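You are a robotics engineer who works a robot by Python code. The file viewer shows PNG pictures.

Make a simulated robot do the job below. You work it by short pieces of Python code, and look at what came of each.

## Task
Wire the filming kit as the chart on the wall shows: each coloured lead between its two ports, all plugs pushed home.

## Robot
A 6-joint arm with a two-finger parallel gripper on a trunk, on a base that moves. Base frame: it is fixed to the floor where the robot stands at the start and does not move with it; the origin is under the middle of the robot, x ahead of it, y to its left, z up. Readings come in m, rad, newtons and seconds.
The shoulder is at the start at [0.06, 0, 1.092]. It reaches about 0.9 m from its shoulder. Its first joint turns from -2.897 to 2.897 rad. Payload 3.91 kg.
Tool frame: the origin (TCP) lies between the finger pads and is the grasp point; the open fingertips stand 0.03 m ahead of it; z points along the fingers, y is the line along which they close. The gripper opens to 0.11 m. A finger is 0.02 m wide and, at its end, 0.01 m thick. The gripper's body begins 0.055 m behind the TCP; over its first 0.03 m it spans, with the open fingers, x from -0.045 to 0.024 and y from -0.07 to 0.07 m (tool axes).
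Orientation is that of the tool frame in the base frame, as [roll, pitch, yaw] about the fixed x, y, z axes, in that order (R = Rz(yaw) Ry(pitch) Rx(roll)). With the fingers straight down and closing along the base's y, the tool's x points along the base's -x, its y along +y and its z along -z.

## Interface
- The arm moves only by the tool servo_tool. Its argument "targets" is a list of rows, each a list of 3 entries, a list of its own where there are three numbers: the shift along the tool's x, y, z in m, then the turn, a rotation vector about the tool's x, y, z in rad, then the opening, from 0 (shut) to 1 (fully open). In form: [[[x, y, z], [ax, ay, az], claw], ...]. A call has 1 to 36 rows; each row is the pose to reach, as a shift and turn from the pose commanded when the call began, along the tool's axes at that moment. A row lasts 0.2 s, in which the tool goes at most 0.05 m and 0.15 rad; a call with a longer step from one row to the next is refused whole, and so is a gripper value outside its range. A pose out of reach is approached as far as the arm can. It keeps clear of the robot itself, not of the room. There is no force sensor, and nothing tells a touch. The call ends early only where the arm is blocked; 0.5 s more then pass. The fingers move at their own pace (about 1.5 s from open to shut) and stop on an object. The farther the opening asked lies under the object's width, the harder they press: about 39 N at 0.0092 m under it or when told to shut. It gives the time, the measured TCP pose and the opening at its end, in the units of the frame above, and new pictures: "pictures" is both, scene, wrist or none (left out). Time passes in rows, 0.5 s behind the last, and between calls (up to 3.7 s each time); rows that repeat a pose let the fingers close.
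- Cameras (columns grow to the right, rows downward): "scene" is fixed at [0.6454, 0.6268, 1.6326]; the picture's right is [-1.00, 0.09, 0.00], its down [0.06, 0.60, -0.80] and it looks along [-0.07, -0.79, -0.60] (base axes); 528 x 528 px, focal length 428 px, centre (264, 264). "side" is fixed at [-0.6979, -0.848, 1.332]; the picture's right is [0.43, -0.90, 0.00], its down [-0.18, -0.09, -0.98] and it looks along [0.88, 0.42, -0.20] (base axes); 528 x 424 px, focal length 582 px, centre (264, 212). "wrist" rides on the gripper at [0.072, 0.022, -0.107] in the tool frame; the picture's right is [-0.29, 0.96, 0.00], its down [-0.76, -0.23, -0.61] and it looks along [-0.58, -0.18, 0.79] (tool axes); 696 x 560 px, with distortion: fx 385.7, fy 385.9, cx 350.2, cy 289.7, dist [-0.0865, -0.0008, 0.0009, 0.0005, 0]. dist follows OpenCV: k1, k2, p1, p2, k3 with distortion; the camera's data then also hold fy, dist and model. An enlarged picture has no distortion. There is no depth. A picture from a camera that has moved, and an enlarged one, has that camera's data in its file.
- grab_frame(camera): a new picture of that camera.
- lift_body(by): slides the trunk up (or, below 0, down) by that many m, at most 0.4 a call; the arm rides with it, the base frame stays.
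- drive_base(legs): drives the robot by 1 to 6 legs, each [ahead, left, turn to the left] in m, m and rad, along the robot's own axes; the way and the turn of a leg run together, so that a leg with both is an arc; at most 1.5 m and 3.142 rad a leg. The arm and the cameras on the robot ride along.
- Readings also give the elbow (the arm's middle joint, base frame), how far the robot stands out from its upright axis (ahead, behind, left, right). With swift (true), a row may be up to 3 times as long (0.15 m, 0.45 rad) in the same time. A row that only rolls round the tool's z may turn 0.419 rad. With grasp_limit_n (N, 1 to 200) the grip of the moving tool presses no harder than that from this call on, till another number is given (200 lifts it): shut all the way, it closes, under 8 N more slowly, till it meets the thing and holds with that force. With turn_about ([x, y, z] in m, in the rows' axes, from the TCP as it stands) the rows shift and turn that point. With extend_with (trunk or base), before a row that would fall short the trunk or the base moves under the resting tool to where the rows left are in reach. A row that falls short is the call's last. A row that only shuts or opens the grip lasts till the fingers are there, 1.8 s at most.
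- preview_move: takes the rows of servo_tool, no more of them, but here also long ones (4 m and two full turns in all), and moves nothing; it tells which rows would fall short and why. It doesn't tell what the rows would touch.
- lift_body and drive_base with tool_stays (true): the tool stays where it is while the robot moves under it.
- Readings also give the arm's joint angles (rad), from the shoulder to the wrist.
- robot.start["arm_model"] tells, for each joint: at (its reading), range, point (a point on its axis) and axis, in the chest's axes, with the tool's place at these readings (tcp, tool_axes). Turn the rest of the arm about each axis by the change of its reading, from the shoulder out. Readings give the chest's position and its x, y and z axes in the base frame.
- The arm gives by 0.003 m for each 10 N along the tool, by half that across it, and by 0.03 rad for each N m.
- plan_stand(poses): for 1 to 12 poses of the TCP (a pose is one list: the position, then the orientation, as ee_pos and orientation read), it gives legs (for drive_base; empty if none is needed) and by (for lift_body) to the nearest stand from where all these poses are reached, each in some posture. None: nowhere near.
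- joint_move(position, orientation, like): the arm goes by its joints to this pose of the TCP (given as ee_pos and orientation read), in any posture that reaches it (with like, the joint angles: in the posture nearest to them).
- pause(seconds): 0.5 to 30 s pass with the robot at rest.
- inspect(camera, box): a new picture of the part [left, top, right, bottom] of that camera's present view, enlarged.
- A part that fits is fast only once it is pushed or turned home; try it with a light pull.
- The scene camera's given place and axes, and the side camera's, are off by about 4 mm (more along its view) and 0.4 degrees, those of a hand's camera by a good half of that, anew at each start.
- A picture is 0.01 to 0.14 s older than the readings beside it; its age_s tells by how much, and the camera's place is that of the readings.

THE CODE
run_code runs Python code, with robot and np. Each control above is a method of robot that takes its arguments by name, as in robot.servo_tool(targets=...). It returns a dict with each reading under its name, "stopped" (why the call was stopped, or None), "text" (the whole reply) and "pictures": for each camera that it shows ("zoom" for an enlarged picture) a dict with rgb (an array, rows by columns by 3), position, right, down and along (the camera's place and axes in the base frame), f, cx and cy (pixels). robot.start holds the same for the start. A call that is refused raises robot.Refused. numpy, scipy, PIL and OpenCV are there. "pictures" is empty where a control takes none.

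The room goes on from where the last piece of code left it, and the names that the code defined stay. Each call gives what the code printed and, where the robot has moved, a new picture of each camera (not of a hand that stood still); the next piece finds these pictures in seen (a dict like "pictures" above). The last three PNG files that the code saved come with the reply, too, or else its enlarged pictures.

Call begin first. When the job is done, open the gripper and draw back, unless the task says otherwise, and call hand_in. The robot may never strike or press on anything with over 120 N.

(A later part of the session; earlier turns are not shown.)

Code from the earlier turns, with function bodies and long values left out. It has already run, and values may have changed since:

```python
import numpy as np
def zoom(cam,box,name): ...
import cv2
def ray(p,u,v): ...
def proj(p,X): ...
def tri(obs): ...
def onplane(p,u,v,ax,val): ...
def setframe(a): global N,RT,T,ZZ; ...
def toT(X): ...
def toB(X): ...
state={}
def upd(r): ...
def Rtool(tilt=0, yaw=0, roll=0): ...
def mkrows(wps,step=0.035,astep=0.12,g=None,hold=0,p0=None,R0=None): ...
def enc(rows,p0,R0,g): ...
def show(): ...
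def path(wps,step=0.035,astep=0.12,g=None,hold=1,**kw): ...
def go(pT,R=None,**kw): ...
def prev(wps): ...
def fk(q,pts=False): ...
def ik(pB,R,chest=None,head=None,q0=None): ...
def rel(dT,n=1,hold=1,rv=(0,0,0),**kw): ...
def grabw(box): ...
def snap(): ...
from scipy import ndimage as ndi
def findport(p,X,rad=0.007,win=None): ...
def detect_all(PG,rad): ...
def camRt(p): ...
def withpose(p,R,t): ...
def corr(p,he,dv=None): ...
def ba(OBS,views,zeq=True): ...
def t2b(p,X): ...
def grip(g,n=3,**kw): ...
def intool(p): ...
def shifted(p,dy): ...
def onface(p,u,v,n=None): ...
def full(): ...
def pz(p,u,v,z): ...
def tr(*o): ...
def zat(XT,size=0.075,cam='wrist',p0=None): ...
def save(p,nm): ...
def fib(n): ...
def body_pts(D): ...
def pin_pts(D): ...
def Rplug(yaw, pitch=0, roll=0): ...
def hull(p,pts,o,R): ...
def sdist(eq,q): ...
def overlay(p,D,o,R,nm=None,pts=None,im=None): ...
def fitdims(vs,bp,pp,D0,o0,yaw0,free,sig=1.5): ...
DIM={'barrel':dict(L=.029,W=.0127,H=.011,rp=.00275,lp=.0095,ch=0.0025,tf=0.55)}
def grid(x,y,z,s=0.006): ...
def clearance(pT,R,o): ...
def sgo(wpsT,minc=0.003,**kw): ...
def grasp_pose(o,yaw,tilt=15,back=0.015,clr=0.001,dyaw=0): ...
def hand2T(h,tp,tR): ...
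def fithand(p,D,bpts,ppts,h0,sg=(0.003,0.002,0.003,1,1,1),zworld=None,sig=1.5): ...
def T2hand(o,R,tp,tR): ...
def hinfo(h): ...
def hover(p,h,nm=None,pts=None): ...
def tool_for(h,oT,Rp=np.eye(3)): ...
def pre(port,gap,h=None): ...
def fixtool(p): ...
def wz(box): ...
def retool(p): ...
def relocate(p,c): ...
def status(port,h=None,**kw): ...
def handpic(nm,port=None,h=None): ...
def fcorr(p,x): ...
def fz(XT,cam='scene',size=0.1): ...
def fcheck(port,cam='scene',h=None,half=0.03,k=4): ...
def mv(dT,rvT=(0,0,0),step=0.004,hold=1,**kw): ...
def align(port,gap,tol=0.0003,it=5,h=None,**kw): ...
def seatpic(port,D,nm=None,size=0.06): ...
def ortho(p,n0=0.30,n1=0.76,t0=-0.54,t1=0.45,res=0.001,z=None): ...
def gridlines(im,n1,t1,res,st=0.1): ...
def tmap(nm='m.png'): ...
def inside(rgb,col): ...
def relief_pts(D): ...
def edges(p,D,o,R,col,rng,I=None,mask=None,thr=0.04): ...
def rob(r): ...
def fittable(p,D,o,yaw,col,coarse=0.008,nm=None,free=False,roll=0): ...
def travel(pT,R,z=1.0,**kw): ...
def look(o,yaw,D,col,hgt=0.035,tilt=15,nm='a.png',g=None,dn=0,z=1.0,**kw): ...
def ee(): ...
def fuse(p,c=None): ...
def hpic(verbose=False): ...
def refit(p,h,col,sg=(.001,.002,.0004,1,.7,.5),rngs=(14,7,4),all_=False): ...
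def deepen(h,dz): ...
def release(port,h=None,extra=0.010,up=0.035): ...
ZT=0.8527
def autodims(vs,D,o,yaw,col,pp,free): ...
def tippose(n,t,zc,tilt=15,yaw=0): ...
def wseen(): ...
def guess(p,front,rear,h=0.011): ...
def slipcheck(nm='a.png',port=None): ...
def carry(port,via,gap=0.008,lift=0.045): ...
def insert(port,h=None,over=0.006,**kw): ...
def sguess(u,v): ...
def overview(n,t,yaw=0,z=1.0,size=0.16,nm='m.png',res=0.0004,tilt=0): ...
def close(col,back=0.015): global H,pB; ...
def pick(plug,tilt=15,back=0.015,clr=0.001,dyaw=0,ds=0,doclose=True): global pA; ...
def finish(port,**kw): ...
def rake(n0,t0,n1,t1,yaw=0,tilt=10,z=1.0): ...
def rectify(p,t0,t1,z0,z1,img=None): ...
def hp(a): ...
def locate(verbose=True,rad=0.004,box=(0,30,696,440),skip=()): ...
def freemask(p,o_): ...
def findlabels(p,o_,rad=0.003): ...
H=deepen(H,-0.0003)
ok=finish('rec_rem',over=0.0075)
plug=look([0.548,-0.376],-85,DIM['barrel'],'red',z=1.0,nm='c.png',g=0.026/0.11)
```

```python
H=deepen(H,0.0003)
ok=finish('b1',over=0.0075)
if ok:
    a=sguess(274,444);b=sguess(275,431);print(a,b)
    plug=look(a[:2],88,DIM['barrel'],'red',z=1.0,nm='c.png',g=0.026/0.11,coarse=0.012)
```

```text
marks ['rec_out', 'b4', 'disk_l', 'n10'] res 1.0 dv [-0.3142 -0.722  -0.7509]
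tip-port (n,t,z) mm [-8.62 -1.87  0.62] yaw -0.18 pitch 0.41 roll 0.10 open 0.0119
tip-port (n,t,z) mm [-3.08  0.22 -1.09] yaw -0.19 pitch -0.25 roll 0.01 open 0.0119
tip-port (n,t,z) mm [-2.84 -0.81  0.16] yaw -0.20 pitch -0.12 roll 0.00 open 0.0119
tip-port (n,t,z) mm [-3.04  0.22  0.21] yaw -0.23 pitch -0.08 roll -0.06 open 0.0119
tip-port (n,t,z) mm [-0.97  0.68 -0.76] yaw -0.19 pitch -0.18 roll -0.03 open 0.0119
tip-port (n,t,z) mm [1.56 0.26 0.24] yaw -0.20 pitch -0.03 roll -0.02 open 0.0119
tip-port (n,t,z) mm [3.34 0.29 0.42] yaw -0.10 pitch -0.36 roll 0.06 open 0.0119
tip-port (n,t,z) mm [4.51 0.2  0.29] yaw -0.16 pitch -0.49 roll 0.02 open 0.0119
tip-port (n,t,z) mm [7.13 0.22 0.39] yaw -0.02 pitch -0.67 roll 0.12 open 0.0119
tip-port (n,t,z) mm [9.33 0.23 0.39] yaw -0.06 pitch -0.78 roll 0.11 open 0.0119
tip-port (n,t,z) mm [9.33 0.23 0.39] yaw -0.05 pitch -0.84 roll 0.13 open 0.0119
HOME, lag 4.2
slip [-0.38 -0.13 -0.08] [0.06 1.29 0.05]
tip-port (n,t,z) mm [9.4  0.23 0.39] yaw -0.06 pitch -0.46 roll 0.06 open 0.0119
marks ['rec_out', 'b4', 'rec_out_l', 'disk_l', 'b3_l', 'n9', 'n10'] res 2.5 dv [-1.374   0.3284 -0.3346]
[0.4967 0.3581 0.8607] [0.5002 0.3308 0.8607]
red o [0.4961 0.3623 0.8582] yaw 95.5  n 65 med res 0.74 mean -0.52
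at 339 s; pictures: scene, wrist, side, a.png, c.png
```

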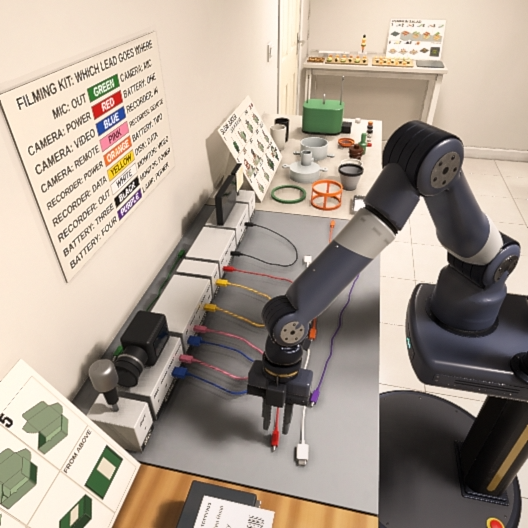

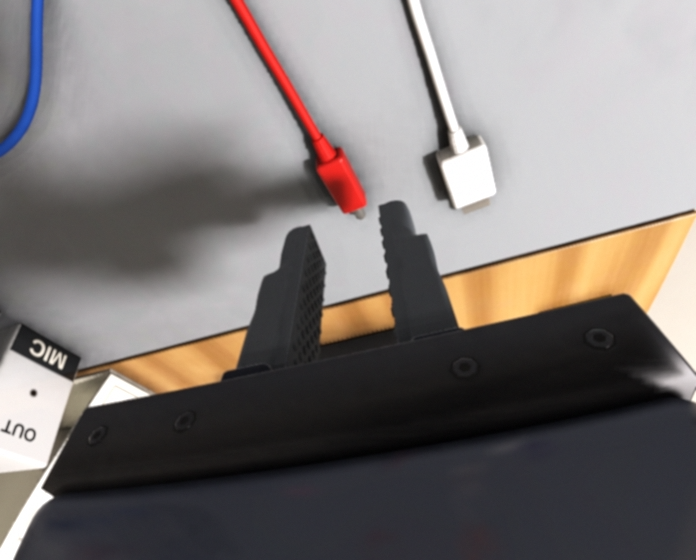

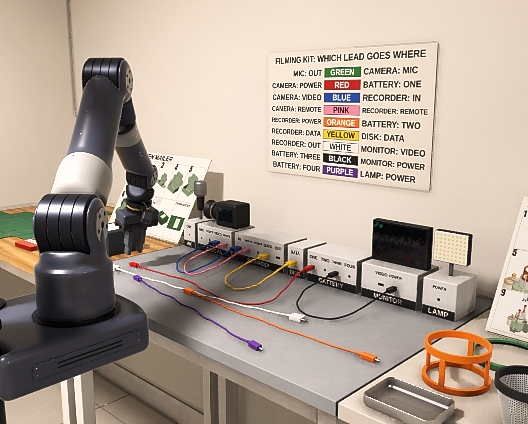

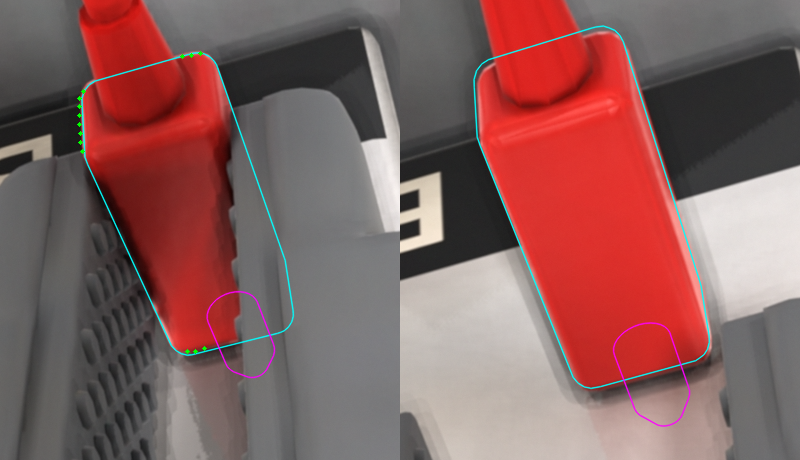

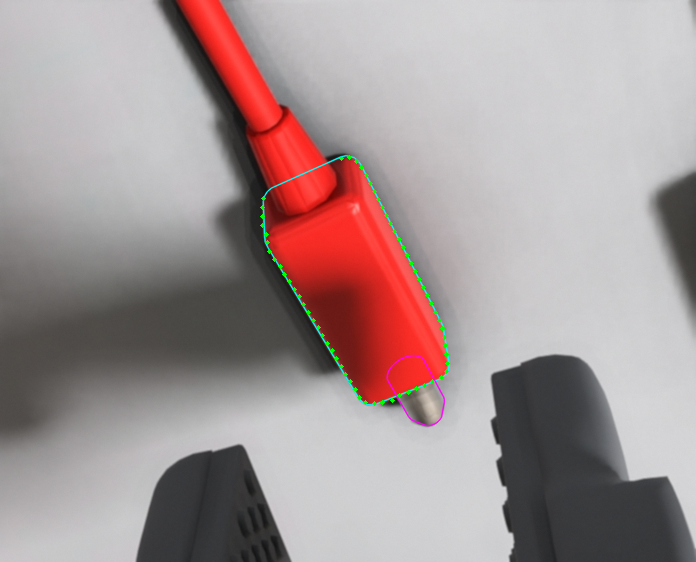

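```python
pick(plug)
h=carry('cam_pow',[([0.54,0.33,0.98],60),([0.61,0.31,0.985],20),([0.66,0.30,0.96],0)],lift=0.06)
```

```text
red o [0.4954 0.3603 0.8582] yaw 95.2  n 82 med res 0.71 mean -0.37
tool-gp [-0.8286 -1.4057  0.0719]
hand o [-14.4342  -0.1614  30.9171] tilt 14.88 yaw -0.18 roll 0.20
opening 0.0117
hand o [-14.9754   0.069   31.178 ] tilt 15.06 yaw -0.00 roll -0.07
marks ['mic_out', 'cam_mic', 'mic_out_l', 'cam_mic_l', 'cam_rem_l', 'rec_in_l', 'rec_rem_l', 'n0'] res 1.1 dv [-0.3882  0.3013  0.5503]
tip-port (n,t,z) mm [-7.64 -0.09  2.63] yaw 0.05 pitch 0.31 roll -0.08 open 0.0117
slip (a,s,u mm; roll,pitch,yaw deg) [-0.1   0.16 -0.14] [0.03 1.03 0.08] 16
at 349 s; pictures: scene, wrist, side, b.png, a.png
```

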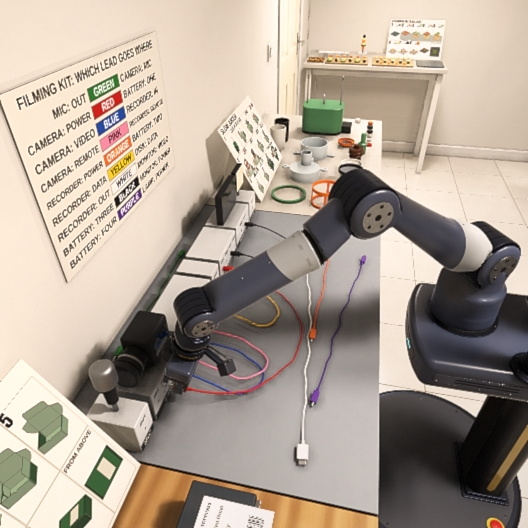

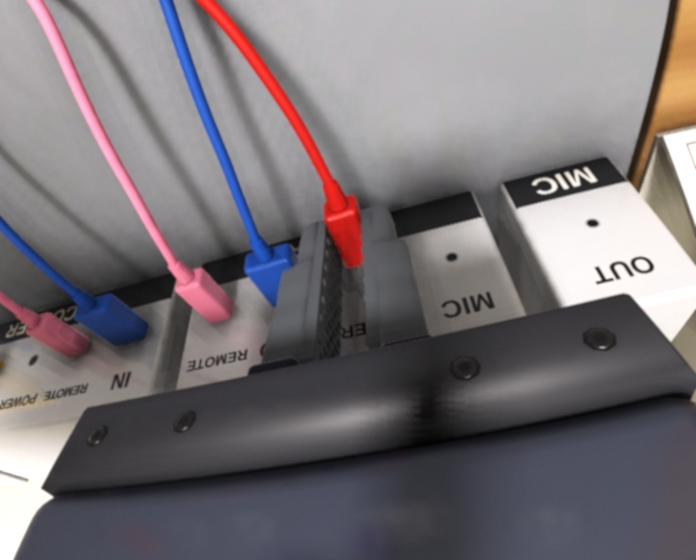

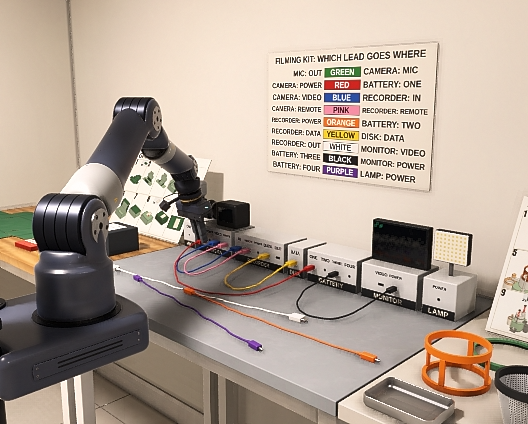

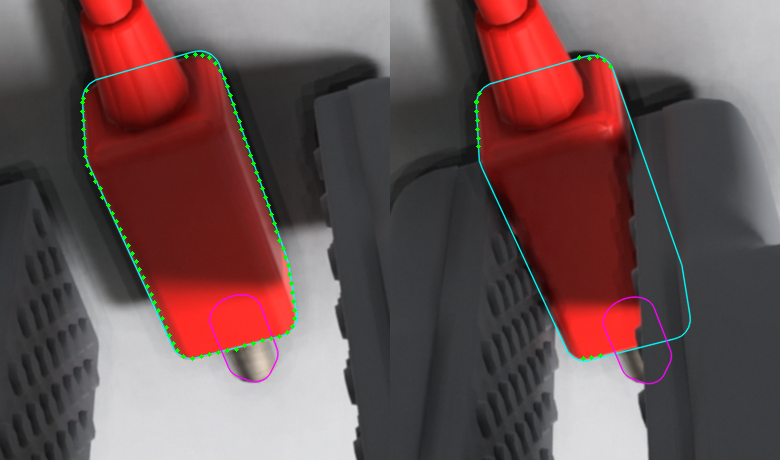

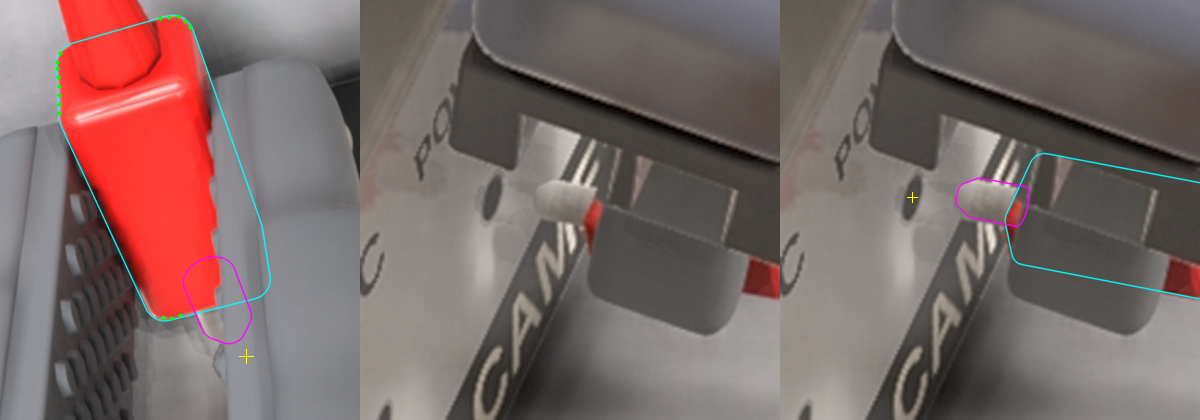

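```python
ok=finish('cam_pow',over=0.0075)
if ok:
    sgo([([0.66,0.29,1.05],Rtool(10)),([0.58,0.0,1.12],Rtool(5)),([0.58,-0.45,1.12],Rtool(5))]);tmap()
```

```text
marks ['mic_out', 'cam_mic', 'mic_out_l', 'cam_mic_l', 'cam_rem_l', 'rec_in_l', 'rec_rem_l', 'n0'] res 1.1 dv [-0.3894  0.3024  0.5532]
tip-port (n,t,z) mm [-7.64 -0.09  2.63] yaw 0.05 pitch 0.31 roll -0.08 open 0.0117
tip-port (n,t,z) mm [-3.84  0.23  0.74] yaw 0.04 pitch 0.36 roll -0.11 open 0.0117
tip-port (n,t,z) mm [-3.52  0.03 -0.59] yaw 0.00 pitch 0.47 roll -0.14 open 0.0117
tip-port (n,t,z) mm [-2.2  -0.42  0.17] yaw 0.10 pitch -0.27 roll 0.17 open 0.0117
marks ['mic_out', 'cam_mic', 'mic_out_l', 'cam_mic_l', 'cam_rem_l', 'rec_in_l', 'rec_rem_l', 'n0'] res 0.9 dv [-1.0283  1.1536  0.5252]
tip-port (n,t,z) mm [-3.4   0.84 -0.43] yaw 0.00 pitch -0.34 roll 0.18 open 0.0117
tip-port (n,t,z) mm [-2.31  0.72 -0.61] yaw 0.04 pitch -0.26 roll 0.21 open 0.0117
tip-port (n,t,z) mm [0.31 0.19 0.72] yaw 0.12 pitch -0.32 roll 0.32 open 0.0117
tip-port (n,t,z) mm [1.7  0.23 0.71] yaw 0.08 pitch -0.46 roll 0.32 open 0.0117
tip-port (n,t,z) mm [3.25 0.21 0.8 ] yaw 0.09 pitch -0.60 roll 0.32 open 0.0117
tip-port (n,t,z) mm [4.62 0.27 0.75] yaw 0.04 pitch -0.94 roll 0.27 open 0.0117
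tip-port (n,t,z) mm [8.58 0.28 0.74] yaw -0.05 pitch -0.84 roll 0.18 open 0.0117
tip-port (n,t,z) mm [8.87 0.28 0.71] yaw -0.04 pitch -0.90 roll 0.18 open 0.0117
HOME, lag 4.2
slip [-0.18  0.06 -0.09] [0.04 1.04 0.12]
tip-port (n,t,z) mm [8.85 0.26 0.77] yaw 0.08 pitch -0.57 roll 0.39 open 0.0117
marks ['mic_out', 'cam_mic', 'mic_out_l', 'cam_mic_l', 'rec_in_l', 'rec_rem_l', 'n0'] res 0.8 dv [-1.0025  0.2707  0.2927]
at 365 s; pictures: scene, wrist, side, a.png, m.png
```

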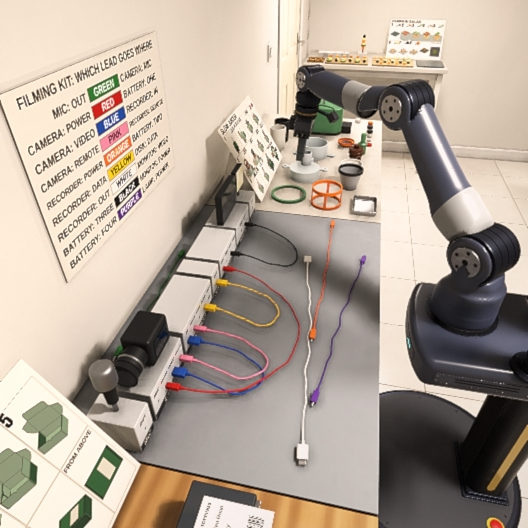

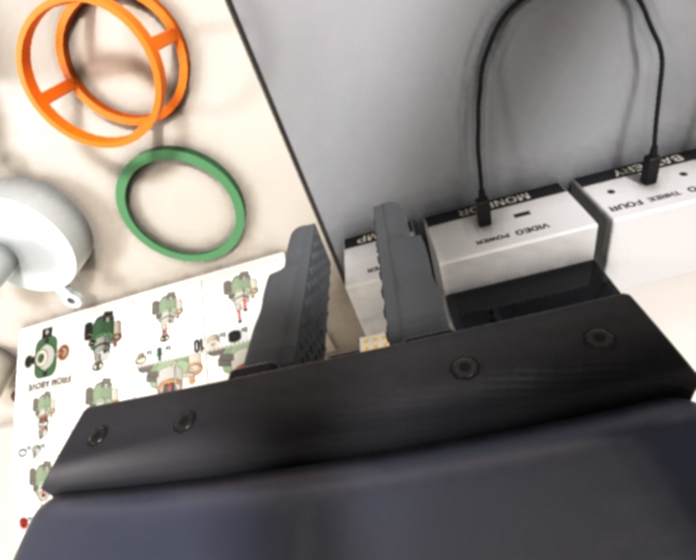

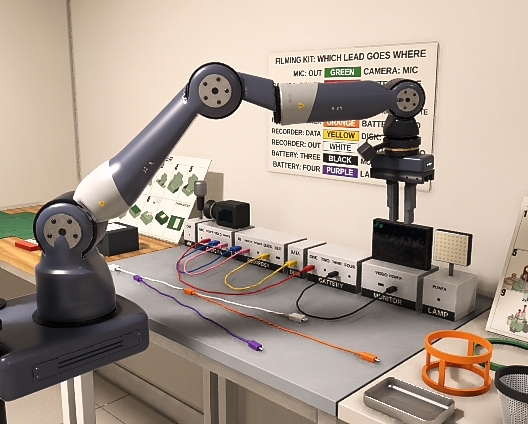

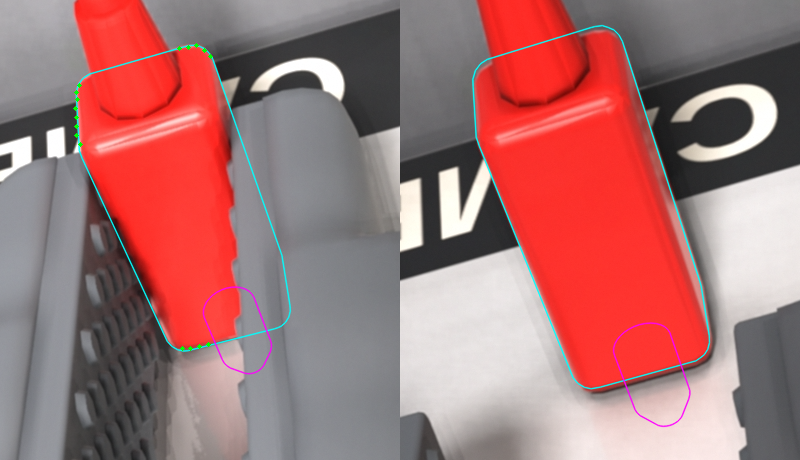

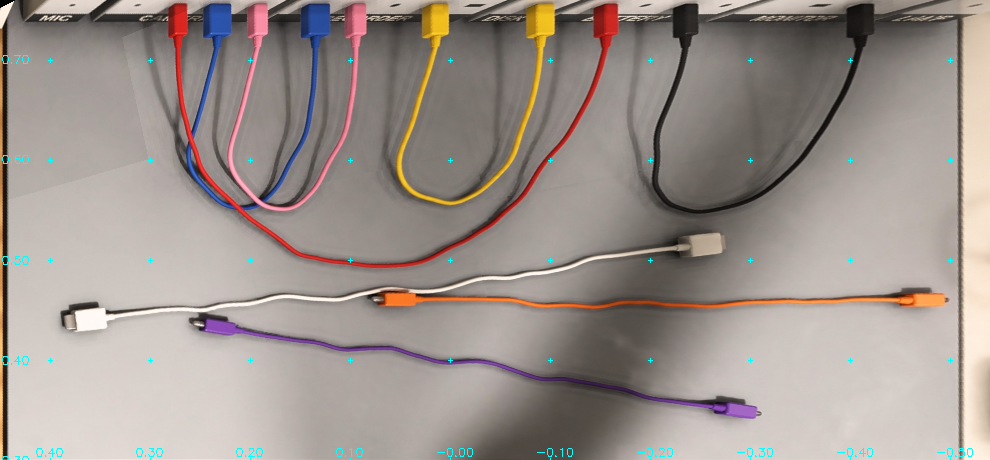

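```python
def inside(rgb,col):
    a=cv2.GaussianBlur(rgb.astype(np.float32),(0,0),1.0);R,G,B=a[...,0],a[...,1],a[...,2];s=R+G+B+60
    if col=='black': return np.clip((100-s/3+20)/50,0,1)
    if col=='white': return (s/3-20-120)/110
    f={'blue':(B-R)/s/0.35,'yellow':((R+G)/2-B-8)/s/0.33,'pink':(R-G-5)/s/0.13,'red':(R-G-5)/s/0.45,'orange':(R-B-8)/s/0.45,'purple':(B-G+3)/s/0.25,'green':(G-R+4)/s/0.2}[col]
    return np.clip(f,0,1)
sgo([([0.55,0.0,1.10],Rtool(10,45))])
plug=look([0.441,0.376],93,DIM['hdmi'],'white',z=1.0,nm='c.png',g=0.036/0.11,coarse=0.008)
```

```text
white o [0.4266 0.3762 0.8582] yaw 94.8  n 17 med res 0.77 mean 0.75
at 373 s; pictures: scene, wrist, side, c.png
```

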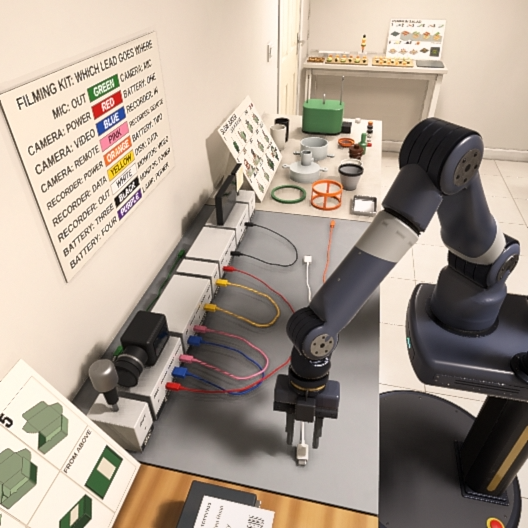

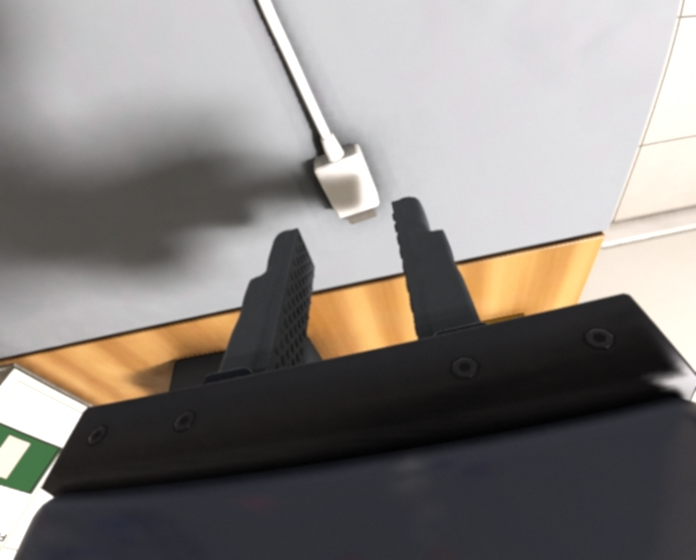

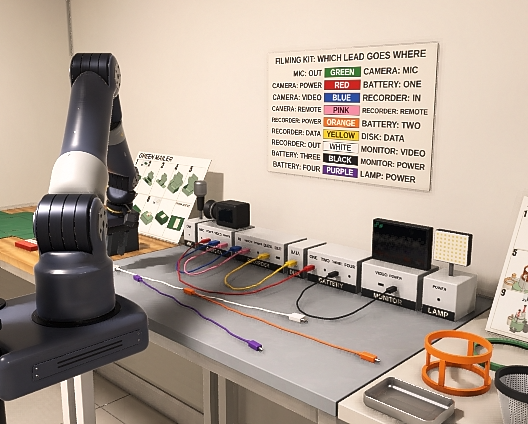

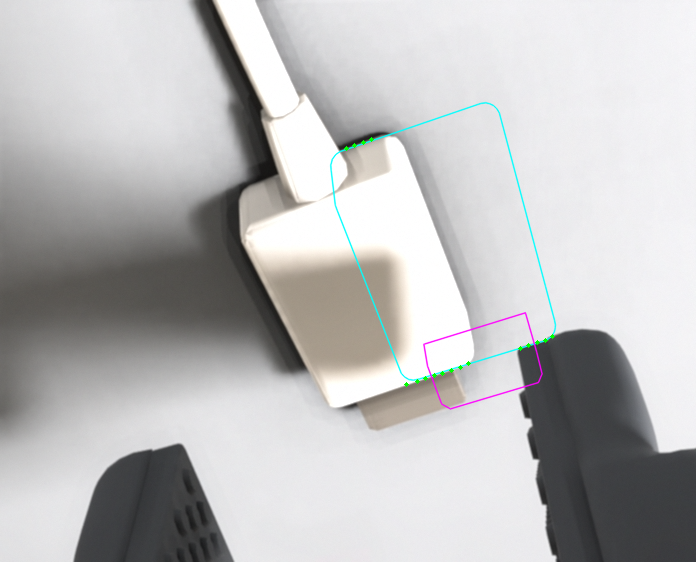

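```python
_fit0=fittable
def fittable(p,D,o,yaw,col,coarse=0.008,**kw):
    if col=='white' and coarse:
        I=inside(p['rgb'],col);o=np.array([o[0],o[1],ZT+D['H']/2]);bp=body_pts(D)[::5];best=None
        w=int(coarse*p['f']/((toB(o)-p['position'])@p['along']))
        sh=np.stack(np.meshgrid(np.arange(-w,w+1,3),np.arange(-w,w+1,3)),-1).reshape(-1,2)
        for dy in np.arange(-12,13,2):
            v,eq=hull(p,bp,o,Rplug(yaw+dy));vv=np.vstack([v,v[:1]]);d=np.r_[0,np.cumsum(np.linalg.norm(np.diff(vv,axis=0),axis=1))];ss=np.arange(0,d[-1],12)
            P_=np.stack([np.interp(ss,d,vv[:,0]),np.interp(ss,d,vv[:,1])],1);nr=eq[(P_@eq[:,:2].T+eq[:,2]).argmax(1),:2]
            g=lambda k:ndi.map_coordinates(I,np.moveaxis((P_+k*nr)[None]+sh[:,None],-1,0)[::-1],order=1,mode='nearest')
            sc_=np.clip(g(-4)-g(4),-0.1,0.3).mean(1)
            if best is None or sc_.max()>best[0]: best=(sc_.max(),dy,sh[sc_.argmax()])
        yaw+=best[1];c=o+Rplug(yaw)[:,0]*(-D['L']/2);o=o+toT(onplane(p,*(proj(p,toB(c))+best[2]),2,o[2]))-c;coarse=0
    return _fit0(p,D,o,yaw,col,coarse=coarse,**kw)
plug=fittable(state['pic'],DIM['hdmi'],[0.441,0.376],93,'white',nm='c.png')
```

```text
white o [0.4371 0.3773 0.8582] yaw 97.4  n 80 med res 0.87 mean 0.79
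at 373 s; pictures: c.png
```

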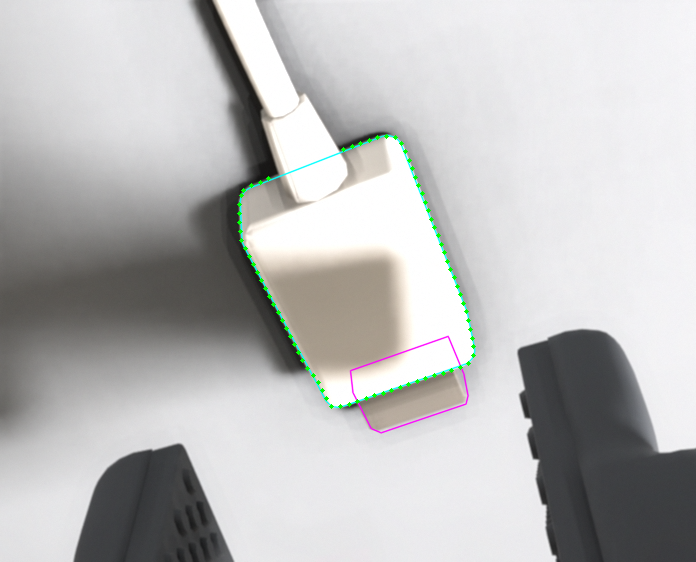

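```python
pick(plug)
h=carry('rec_out',[([0.50,0.24,1.0],70),([0.58,0.11,1.02],30),([0.65,0.025,0.98],0)],lift=0.07)
```

```text
white o [0.4392 0.3786 0.8582] yaw 97.5  n 97 med res 0.65 mean 0.55
tool-gp [0.7427 0.0381 0.6658]
hand o [-15.8387  -1.1875  31.9503] tilt 14.91 yaw 0.55 roll -0.16
opening 0.0198
hand o [-16.0631  -0.0432  32.0654] tilt 14.59 yaw 0.28 roll 0.21
marks ['rec_pow', 'b2', 'rec_rem_l', 'rec_pow_l', 'b1_l', 'n5'] res 1.2 dv [-1.2521 -0.0801 -0.3756]
tip-port (n,t,z) mm [-6.99  0.4  -2.86] yaw 0.23 pitch 0.01 roll 0.01 open 0.0198
slip (a,s,u mm; roll,pitch,yaw deg) [-0.04  0.06  0.05] [-0.07 -0.45  0.26] 34
at 382 s; pictures: scene, wrist, side, b.png, a.png
```

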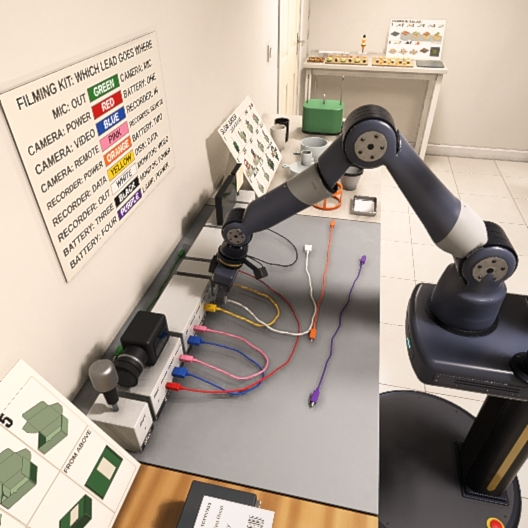

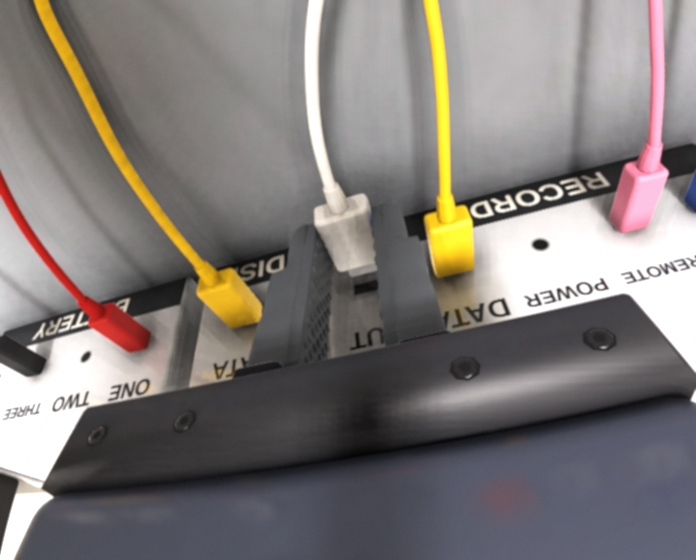

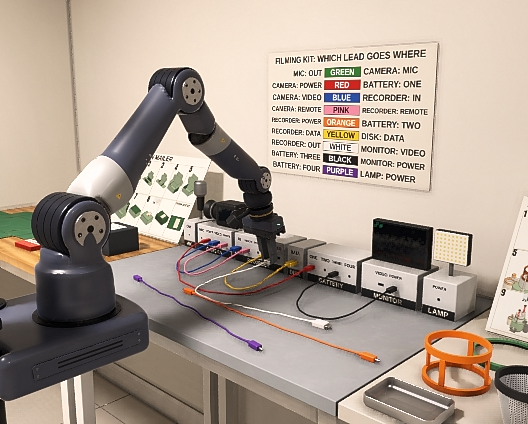

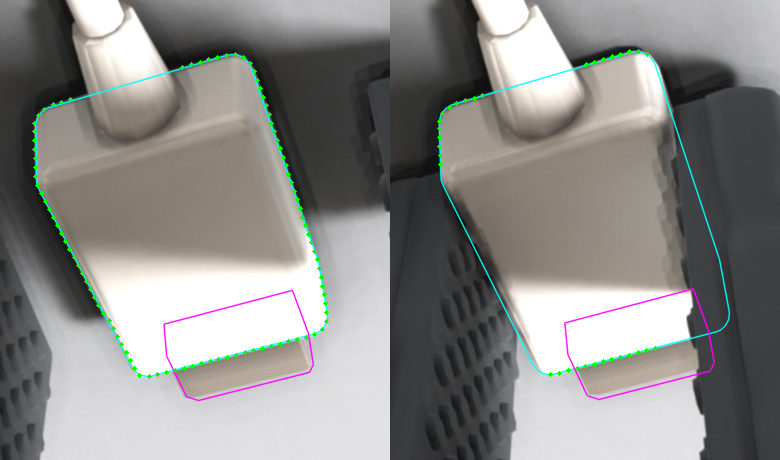

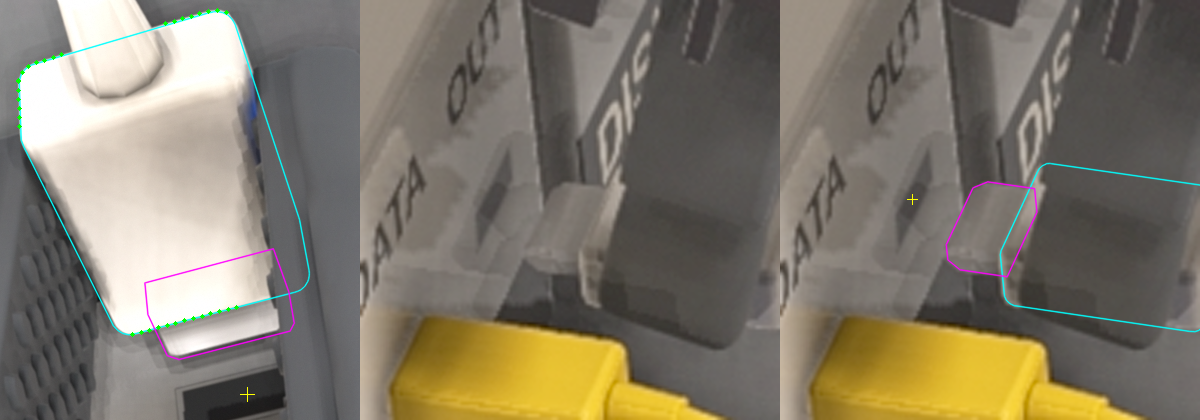

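```python
release.__defaults__=(None,0.008,0.035)
ok=finish('rec_out',over=0.0075)
if ok:
    c=sguess(308,248);print(c);overview(c[0],c[1]+0.01,-70,z=0.98)
```

```text
marks ['rec_pow', 'b2', 'rec_rem_l', 'rec_pow_l', 'b1_l', 'n5'] res 1.2 dv [-1.2523 -0.0809 -0.3745]
tip-port (n,t,z) mm [-6.99  0.4  -2.86] yaw 0.23 pitch 0.01 roll 0.01 open 0.0198
tip-port (n,t,z) mm [-2.28 -0.42  0.87] yaw 0.32 pitch 0.05 roll 0.06 open 0.0198
tip-port (n,t,z) mm [-3.46  0.66  0.92] yaw 0.29 pitch -0.07 roll 0.03 open 0.0198
tip-port (n,t,z) mm [-3.11 -0.31 -0.44] yaw 0.31 pitch 0.04 roll 0.06 open 0.0198
marks ['rec_pow', 'b2', 'rec_rem_l', 'rec_pow_l', 'b1_l', 'b3_l', 'n5'] res 0.9 dv [-1.8218  0.2186 -0.1471]
tip-port (n,t,z) mm [-3.13 -0.27 -0.48] yaw 0.30 pitch 0.04 roll 0.05 open 0.0198
tip-port (n,t,z) mm [-0.75 -0.08  0.78] yaw 0.29 pitch -0.08 roll 0.04 open 0.0198
tip-port (n,t,z) mm [ 0.34 -0.07  0.62] yaw 0.33 pitch -0.09 roll 0.03 open 0.0198
tip-port (n,t,z) mm [1.38 0.08 0.7 ] yaw 0.28 pitch -0.22 roll 0.03 open 0.0198
tip-port (n,t,z) mm [3.07 0.06 0.7 ] yaw 0.35 pitch -0.31 roll 0.07 open 0.0198
tip-port (n,t,z) mm [4.37 0.13 0.67] yaw 0.30 pitch -0.54 roll 0.02 open 0.0198
tip-port (n,t,z) mm [7.52 0.13 0.64] yaw 0.30 pitch -0.53 roll 0.00 open 0.0198
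tip-port (n,t,z) mm [8.65 0.17 0.59] yaw 0.23 pitch -0.59 roll -0.00 open 0.0198
tip-port (n,t,z) mm [8.68 0.17 0.58] yaw 0.20 pitch -0.71 roll -0.01 open 0.0198
HOME, lag 6.2
slip [-0.16  0.06 -0.  ] [0.01 0.07 0.09]
tip-port (n,t,z) mm [8.69 0.18 0.65] yaw 0.22 pitch -0.02 roll 0.01 open 0.0198
marks ['rec_pow', 'b2', 'rec_rem_l', 'rec_pow_l', 'rec_out_l', 'disk_l', 'b1_l', 'n5'] res 1.7 dv [ 0.4647 -0.5328 -0.8123]
[ 0.5224 -0.3077  0.8607]
at 397 s; pictures: scene, wrist, side, a.png, m.png
```

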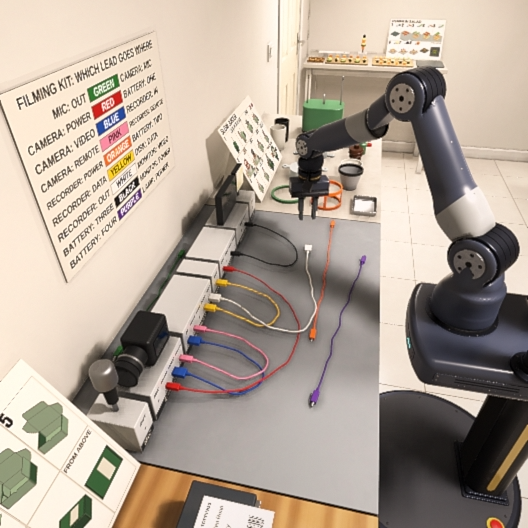

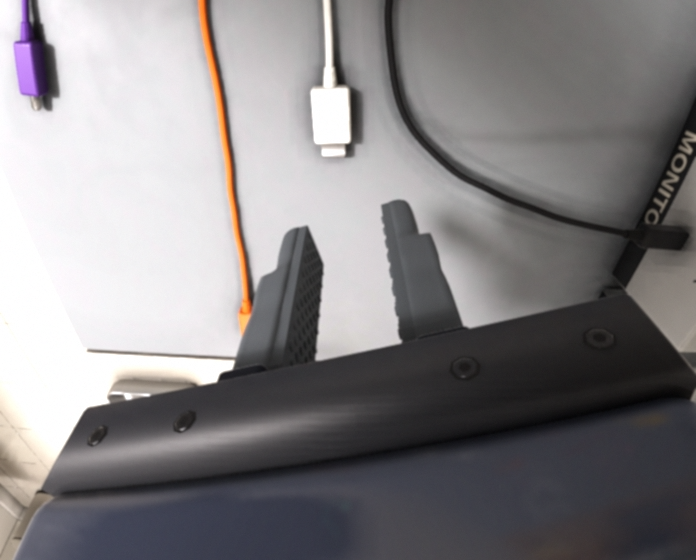

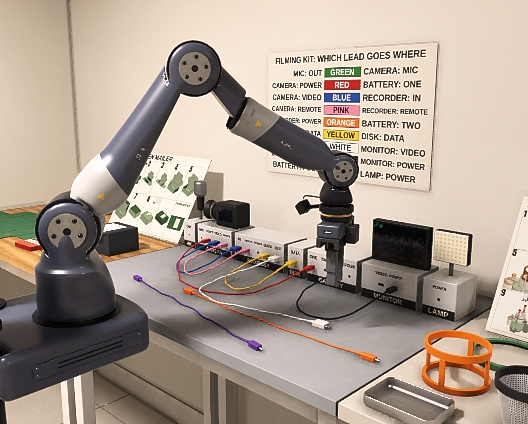

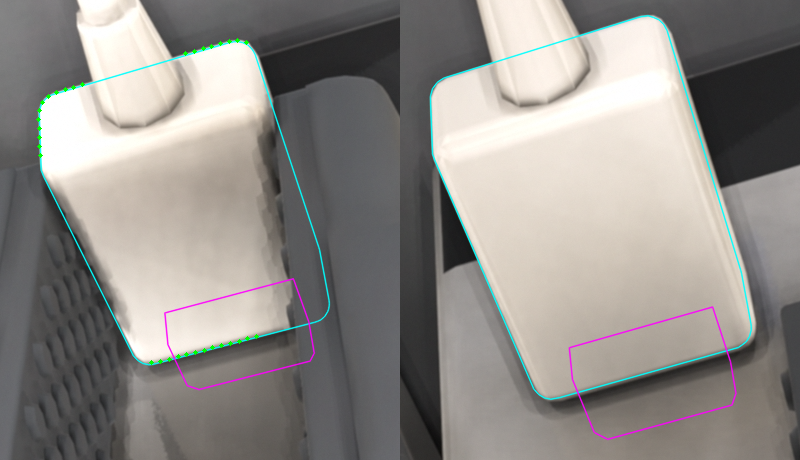

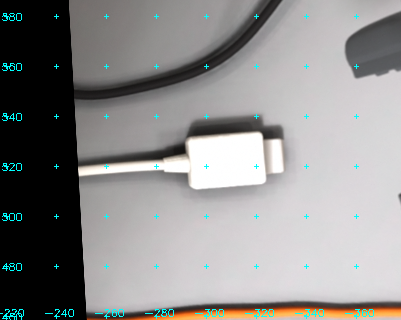

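```python
plug=look([0.524,-0.323],-87,DIM['hdmi'],'white',z=0.95,nm=None,g=0.032/0.11,coarse=0.005)
pick(plug)
h=carry('mon_vid',[([0.57,-0.31,0.97],-55),([0.63,-0.31,0.97],-15),([0.665,-0.313,0.955],0)],lift=0.06)
```

```text
white o [ 0.5235 -0.321   0.8582] yaw -84.7  n 70 med res 0.93 mean 0.92
white o [ 0.5239 -0.3215  0.8582] yaw -84.5  n 86 med res 0.98 mean 0.97
tool-gp [-0.2233  1.3068  0.5499]
hand o [-16.6407   0.2492  32.063 ] tilt 14.96 yaw -0.10 roll 0.14
opening 0.02
hand o [-17.0925  -0.3791  32.48  ] tilt 14.65 yaw 0.22 roll 0.16
marks ['b4', 'lamp', 'b3_l', 'b4_l', 'n11', 'n15'] res 1.9 dv [-0.3634 -0.6163  0.9581]
tip-port (n,t,z) mm [-7.95  0.62 -1.44] yaw 0.41 pitch 0.18 roll -0.27 open 0.02
slip (a,s,u mm; roll,pitch,yaw deg) [ 0.33 -0.19  0.24] [ 0.06 -2.31 -0.25] 33
at 407 s; pictures: scene, wrist, side, b.png, a.png
```

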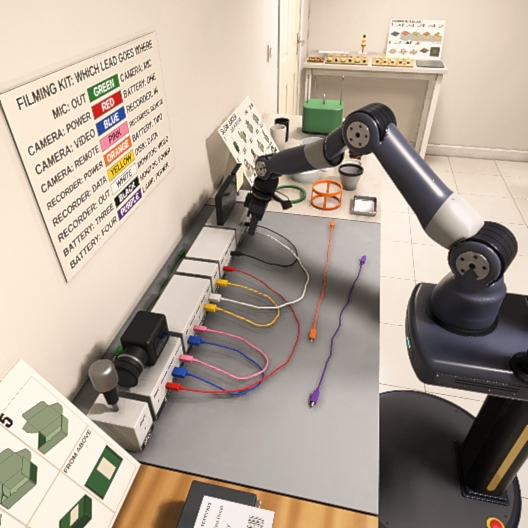

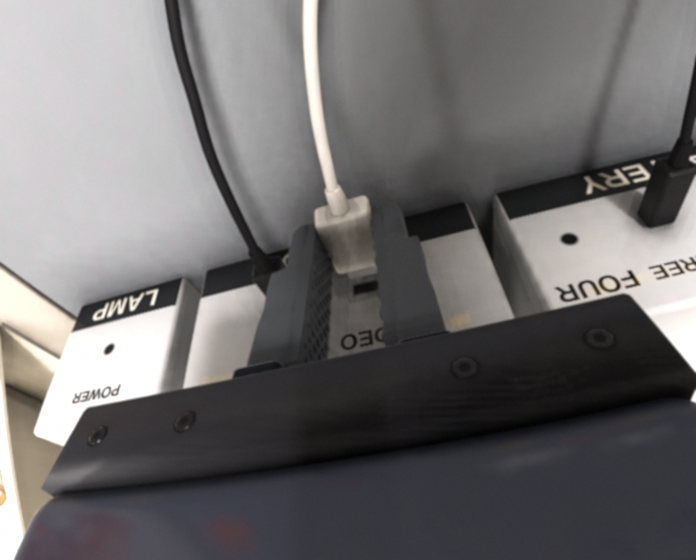

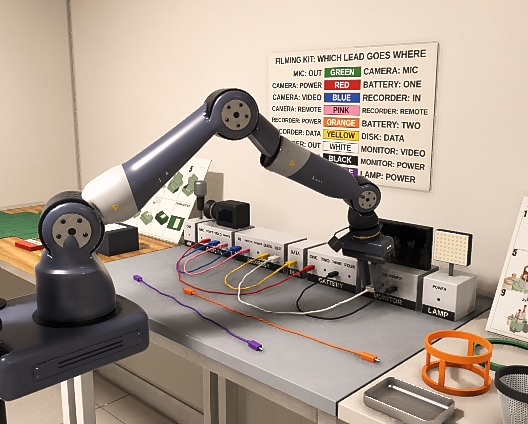

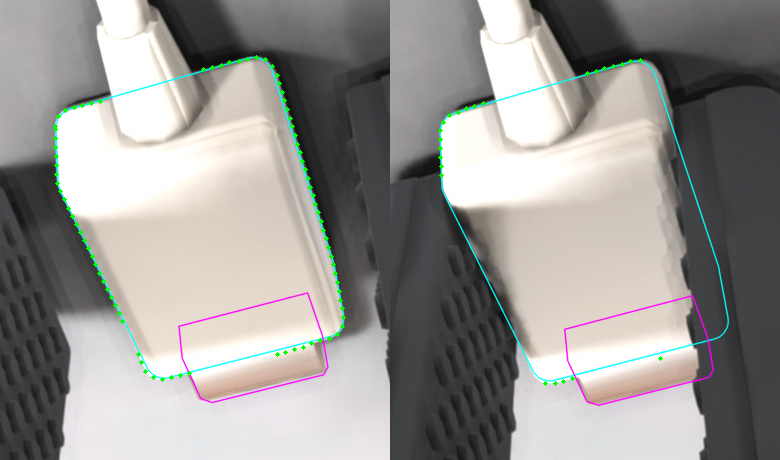

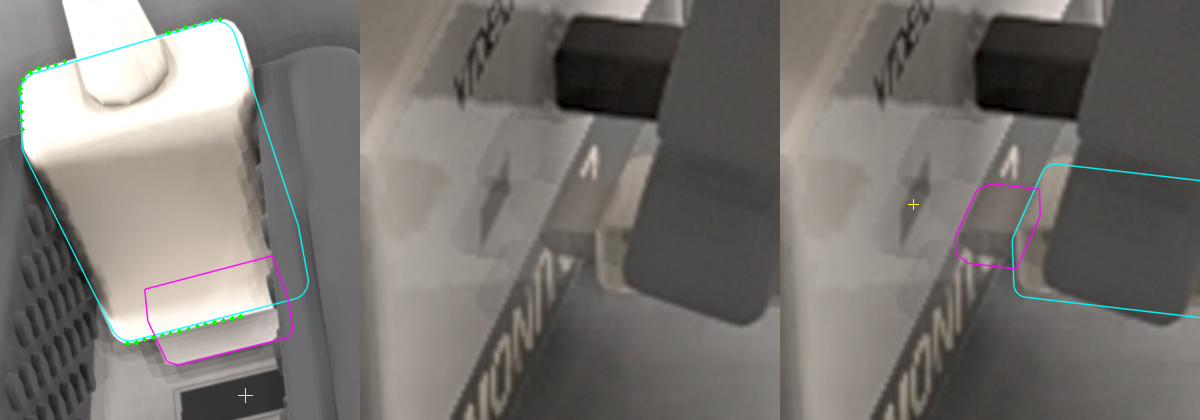

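```python
H=deepen(H,-0.0008);H['o'][1]=-0.0001;hinfo(H)
status('mon_vid');h=slipcheck(port='mon_vid')
```

```text
hand o [-16.4638  -0.1     31.4856] tilt 14.65 yaw 0.22 roll 0.16
marks ['b4', 'lamp', 'b3_l', 'b4_l', 'n11', 'n15'] res 1.9 dv [-0.3638 -0.616   0.9585]
tip-port (n,t,z) mm [-8.81  0.89 -0.64] yaw 0.41 pitch 0.18 roll -0.27 open 0.02
slip (a,s,u mm; roll,pitch,yaw deg) [ 0.34 -0.2   0.12] [ 0.09 -1.24 -0.34] 33
at 407 s; pictures: a.png
```

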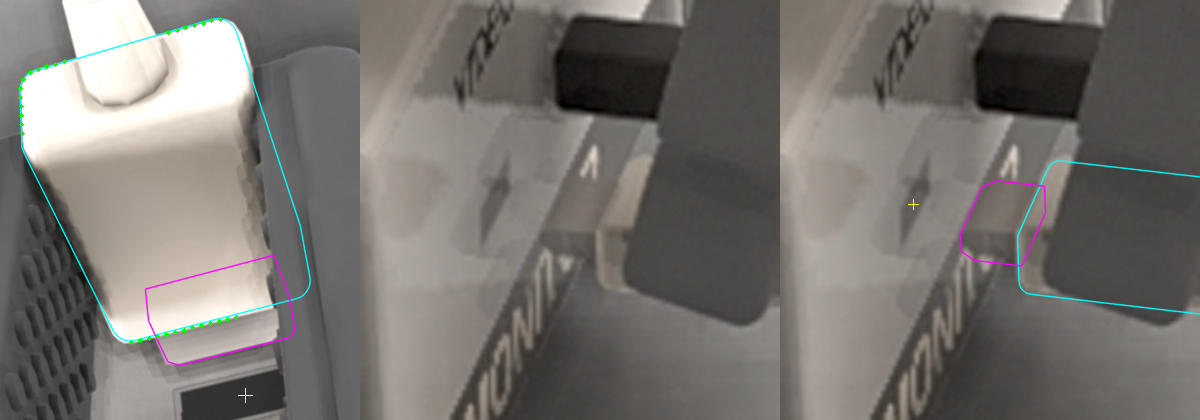

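```python
ok=finish('mon_vid',over=0.0075)
if ok:
    travel([0.58,-0.45,1.12],Rtool(5),z=1.12);tmap()
```

```text
marks ['b4', 'lamp', 'b3_l', 'b4_l', 'n11', 'n15'] res 1.9 dv [-0.3642 -0.6178  0.9598]
tip-port (n,t,z) mm [-8.82  0.89 -0.64] yaw 0.41 pitch 0.18 roll -0.27 open 0.02
tip-port (n,t,z) mm [-2.41 -0.19 -0.01] yaw -0.16 pitch 0.09 roll 0.23 open 0.02
tip-port (n,t,z) mm [-1.6  -0.58 -0.09] yaw -0.11 pitch 0.15 roll 0.20 open 0.02
tip-port (n,t,z) mm [-0.13 -0.18  0.12] yaw -0.05 pitch -0.16 roll 0.32 open 0.02
tip-port (n,t,z) mm [ 0.81 -0.93  0.12] yaw 0.00 pitch -0.25 roll 0.41 open 0.02
tip-port (n,t,z) mm [ 2.51 -0.24  0.08] yaw -0.04 pitch -0.48 roll 0.40 open 0.02
tip-port (n,t,z) mm [ 4.4  -0.05  0.08] yaw -0.01 pitch -0.72 roll 0.42 open 0.02
tip-port (n,t,z) mm [ 8.16  0.08 -0.2 ] yaw -0.18 pitch -0.79 roll 0.25 open 0.02
tip-port (n,t,z) mm [ 9.    0.12 -0.05] yaw -0.05 pitch -0.80 roll 0.34 open 0.02
tip-port (n,t,z) mm [ 9.15  0.08 -0.19] yaw -0.03 pitch -1.04 roll 0.38 open 0.02
HOME, lag 6.4
slip [ 0.23 -0.14  0.08] [ 0.08 -0.8  -0.27]
tip-port (n,t,z) mm [8.96 0.03 0.06] yaw 0.03 pitch -0.33 roll 0.31 open 0.02
marks ['b2', 'b4', 'lamp', 'b3_l', 'b4_l', 'mon_vid_l', 'n9'] res 2.1 dv [-0.165  -1.055  -0.3141]
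at 419 s; pictures: scene, wrist, side, a.png, m.png
```

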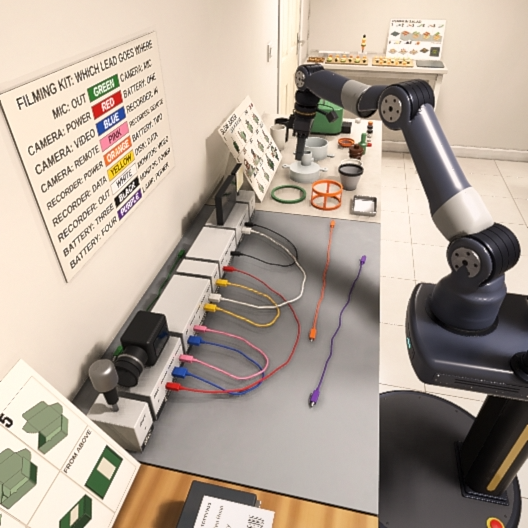

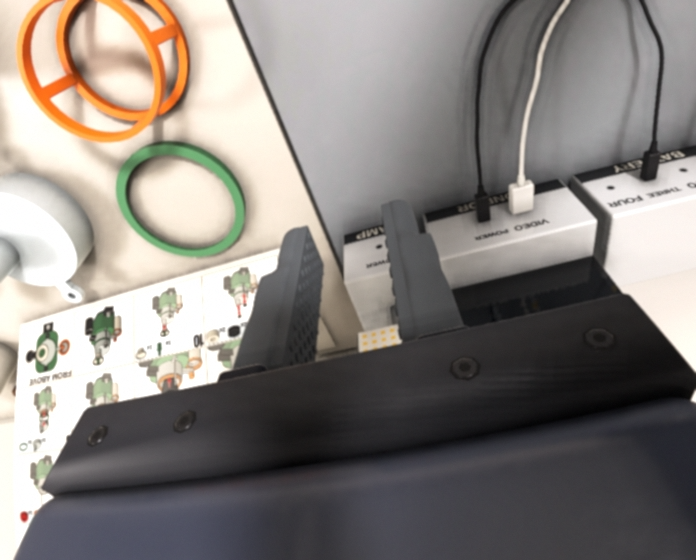

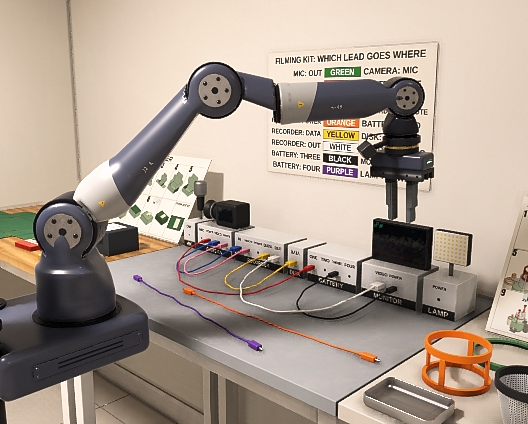

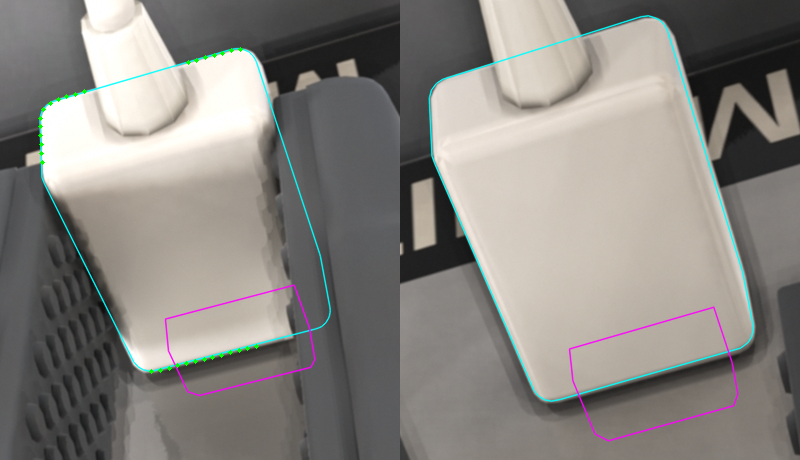

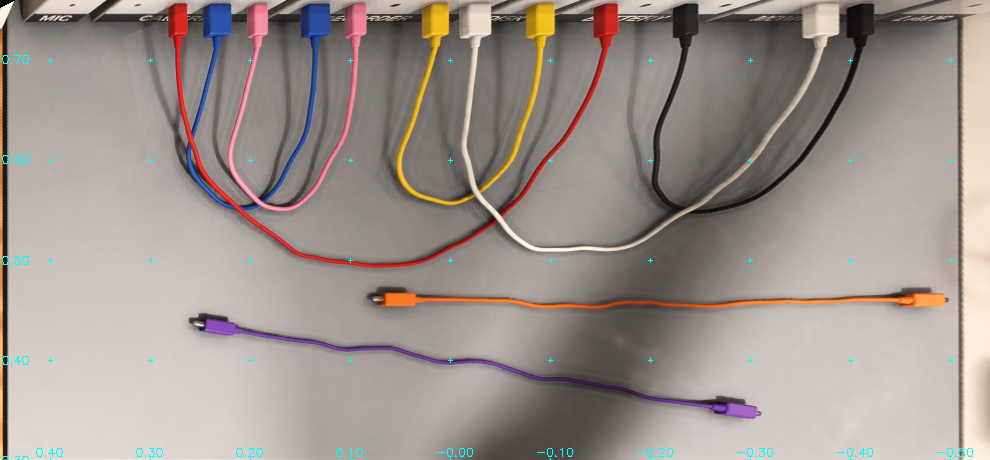

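```python
sgo([([0.52,-0.2,1.08],Rtool(10,30))])
plug=look([0.461,0.067],90,DIM['barrel'],'orange',z=1.0,nm=None,g=0.026/0.11,coarse=0.01)
pick(plug)
h=carry('rec_pow',[([0.52,0.08,0.98],60),([0.60,0.09,0.985],20),([0.66,0.091,0.96],0)],lift=0.06)
```

```text
orange o [0.4608 0.0717 0.8582] yaw 89.9  n 65 med res 0.44 mean 0.40
orange o [0.4603 0.0713 0.8582] yaw 89.9  n 81 med res 0.59 mean 0.07
tool-gp [-0.1341 -1.256  -0.4518]
hand o [-16.0153   0.2717  30.7781] tilt 14.85 yaw -0.41 roll -0.11
opening 0.0117
hand o [-15.6209  -0.1309  31.4202] tilt 14.87 yaw 0.14 roll -0.00
marks ['cam_rem_l', 'rec_in_l', 'rec_out_l', 'disk_l', 'n8'] res 0.9 dv [-1.2555  0.1493  1.2237]
tip-port (n,t,z) mm [-8.89  1.48 -0.41] yaw 0.05 pitch -0.03 roll 0.41 open 0.0117
slip (a,s,u mm; roll,pitch,yaw deg) [-0.03  0.16 -0.07] [0.04 0.78 0.02] 16
at 435 s; pictures: scene, wrist, side, b.png, a.png
```

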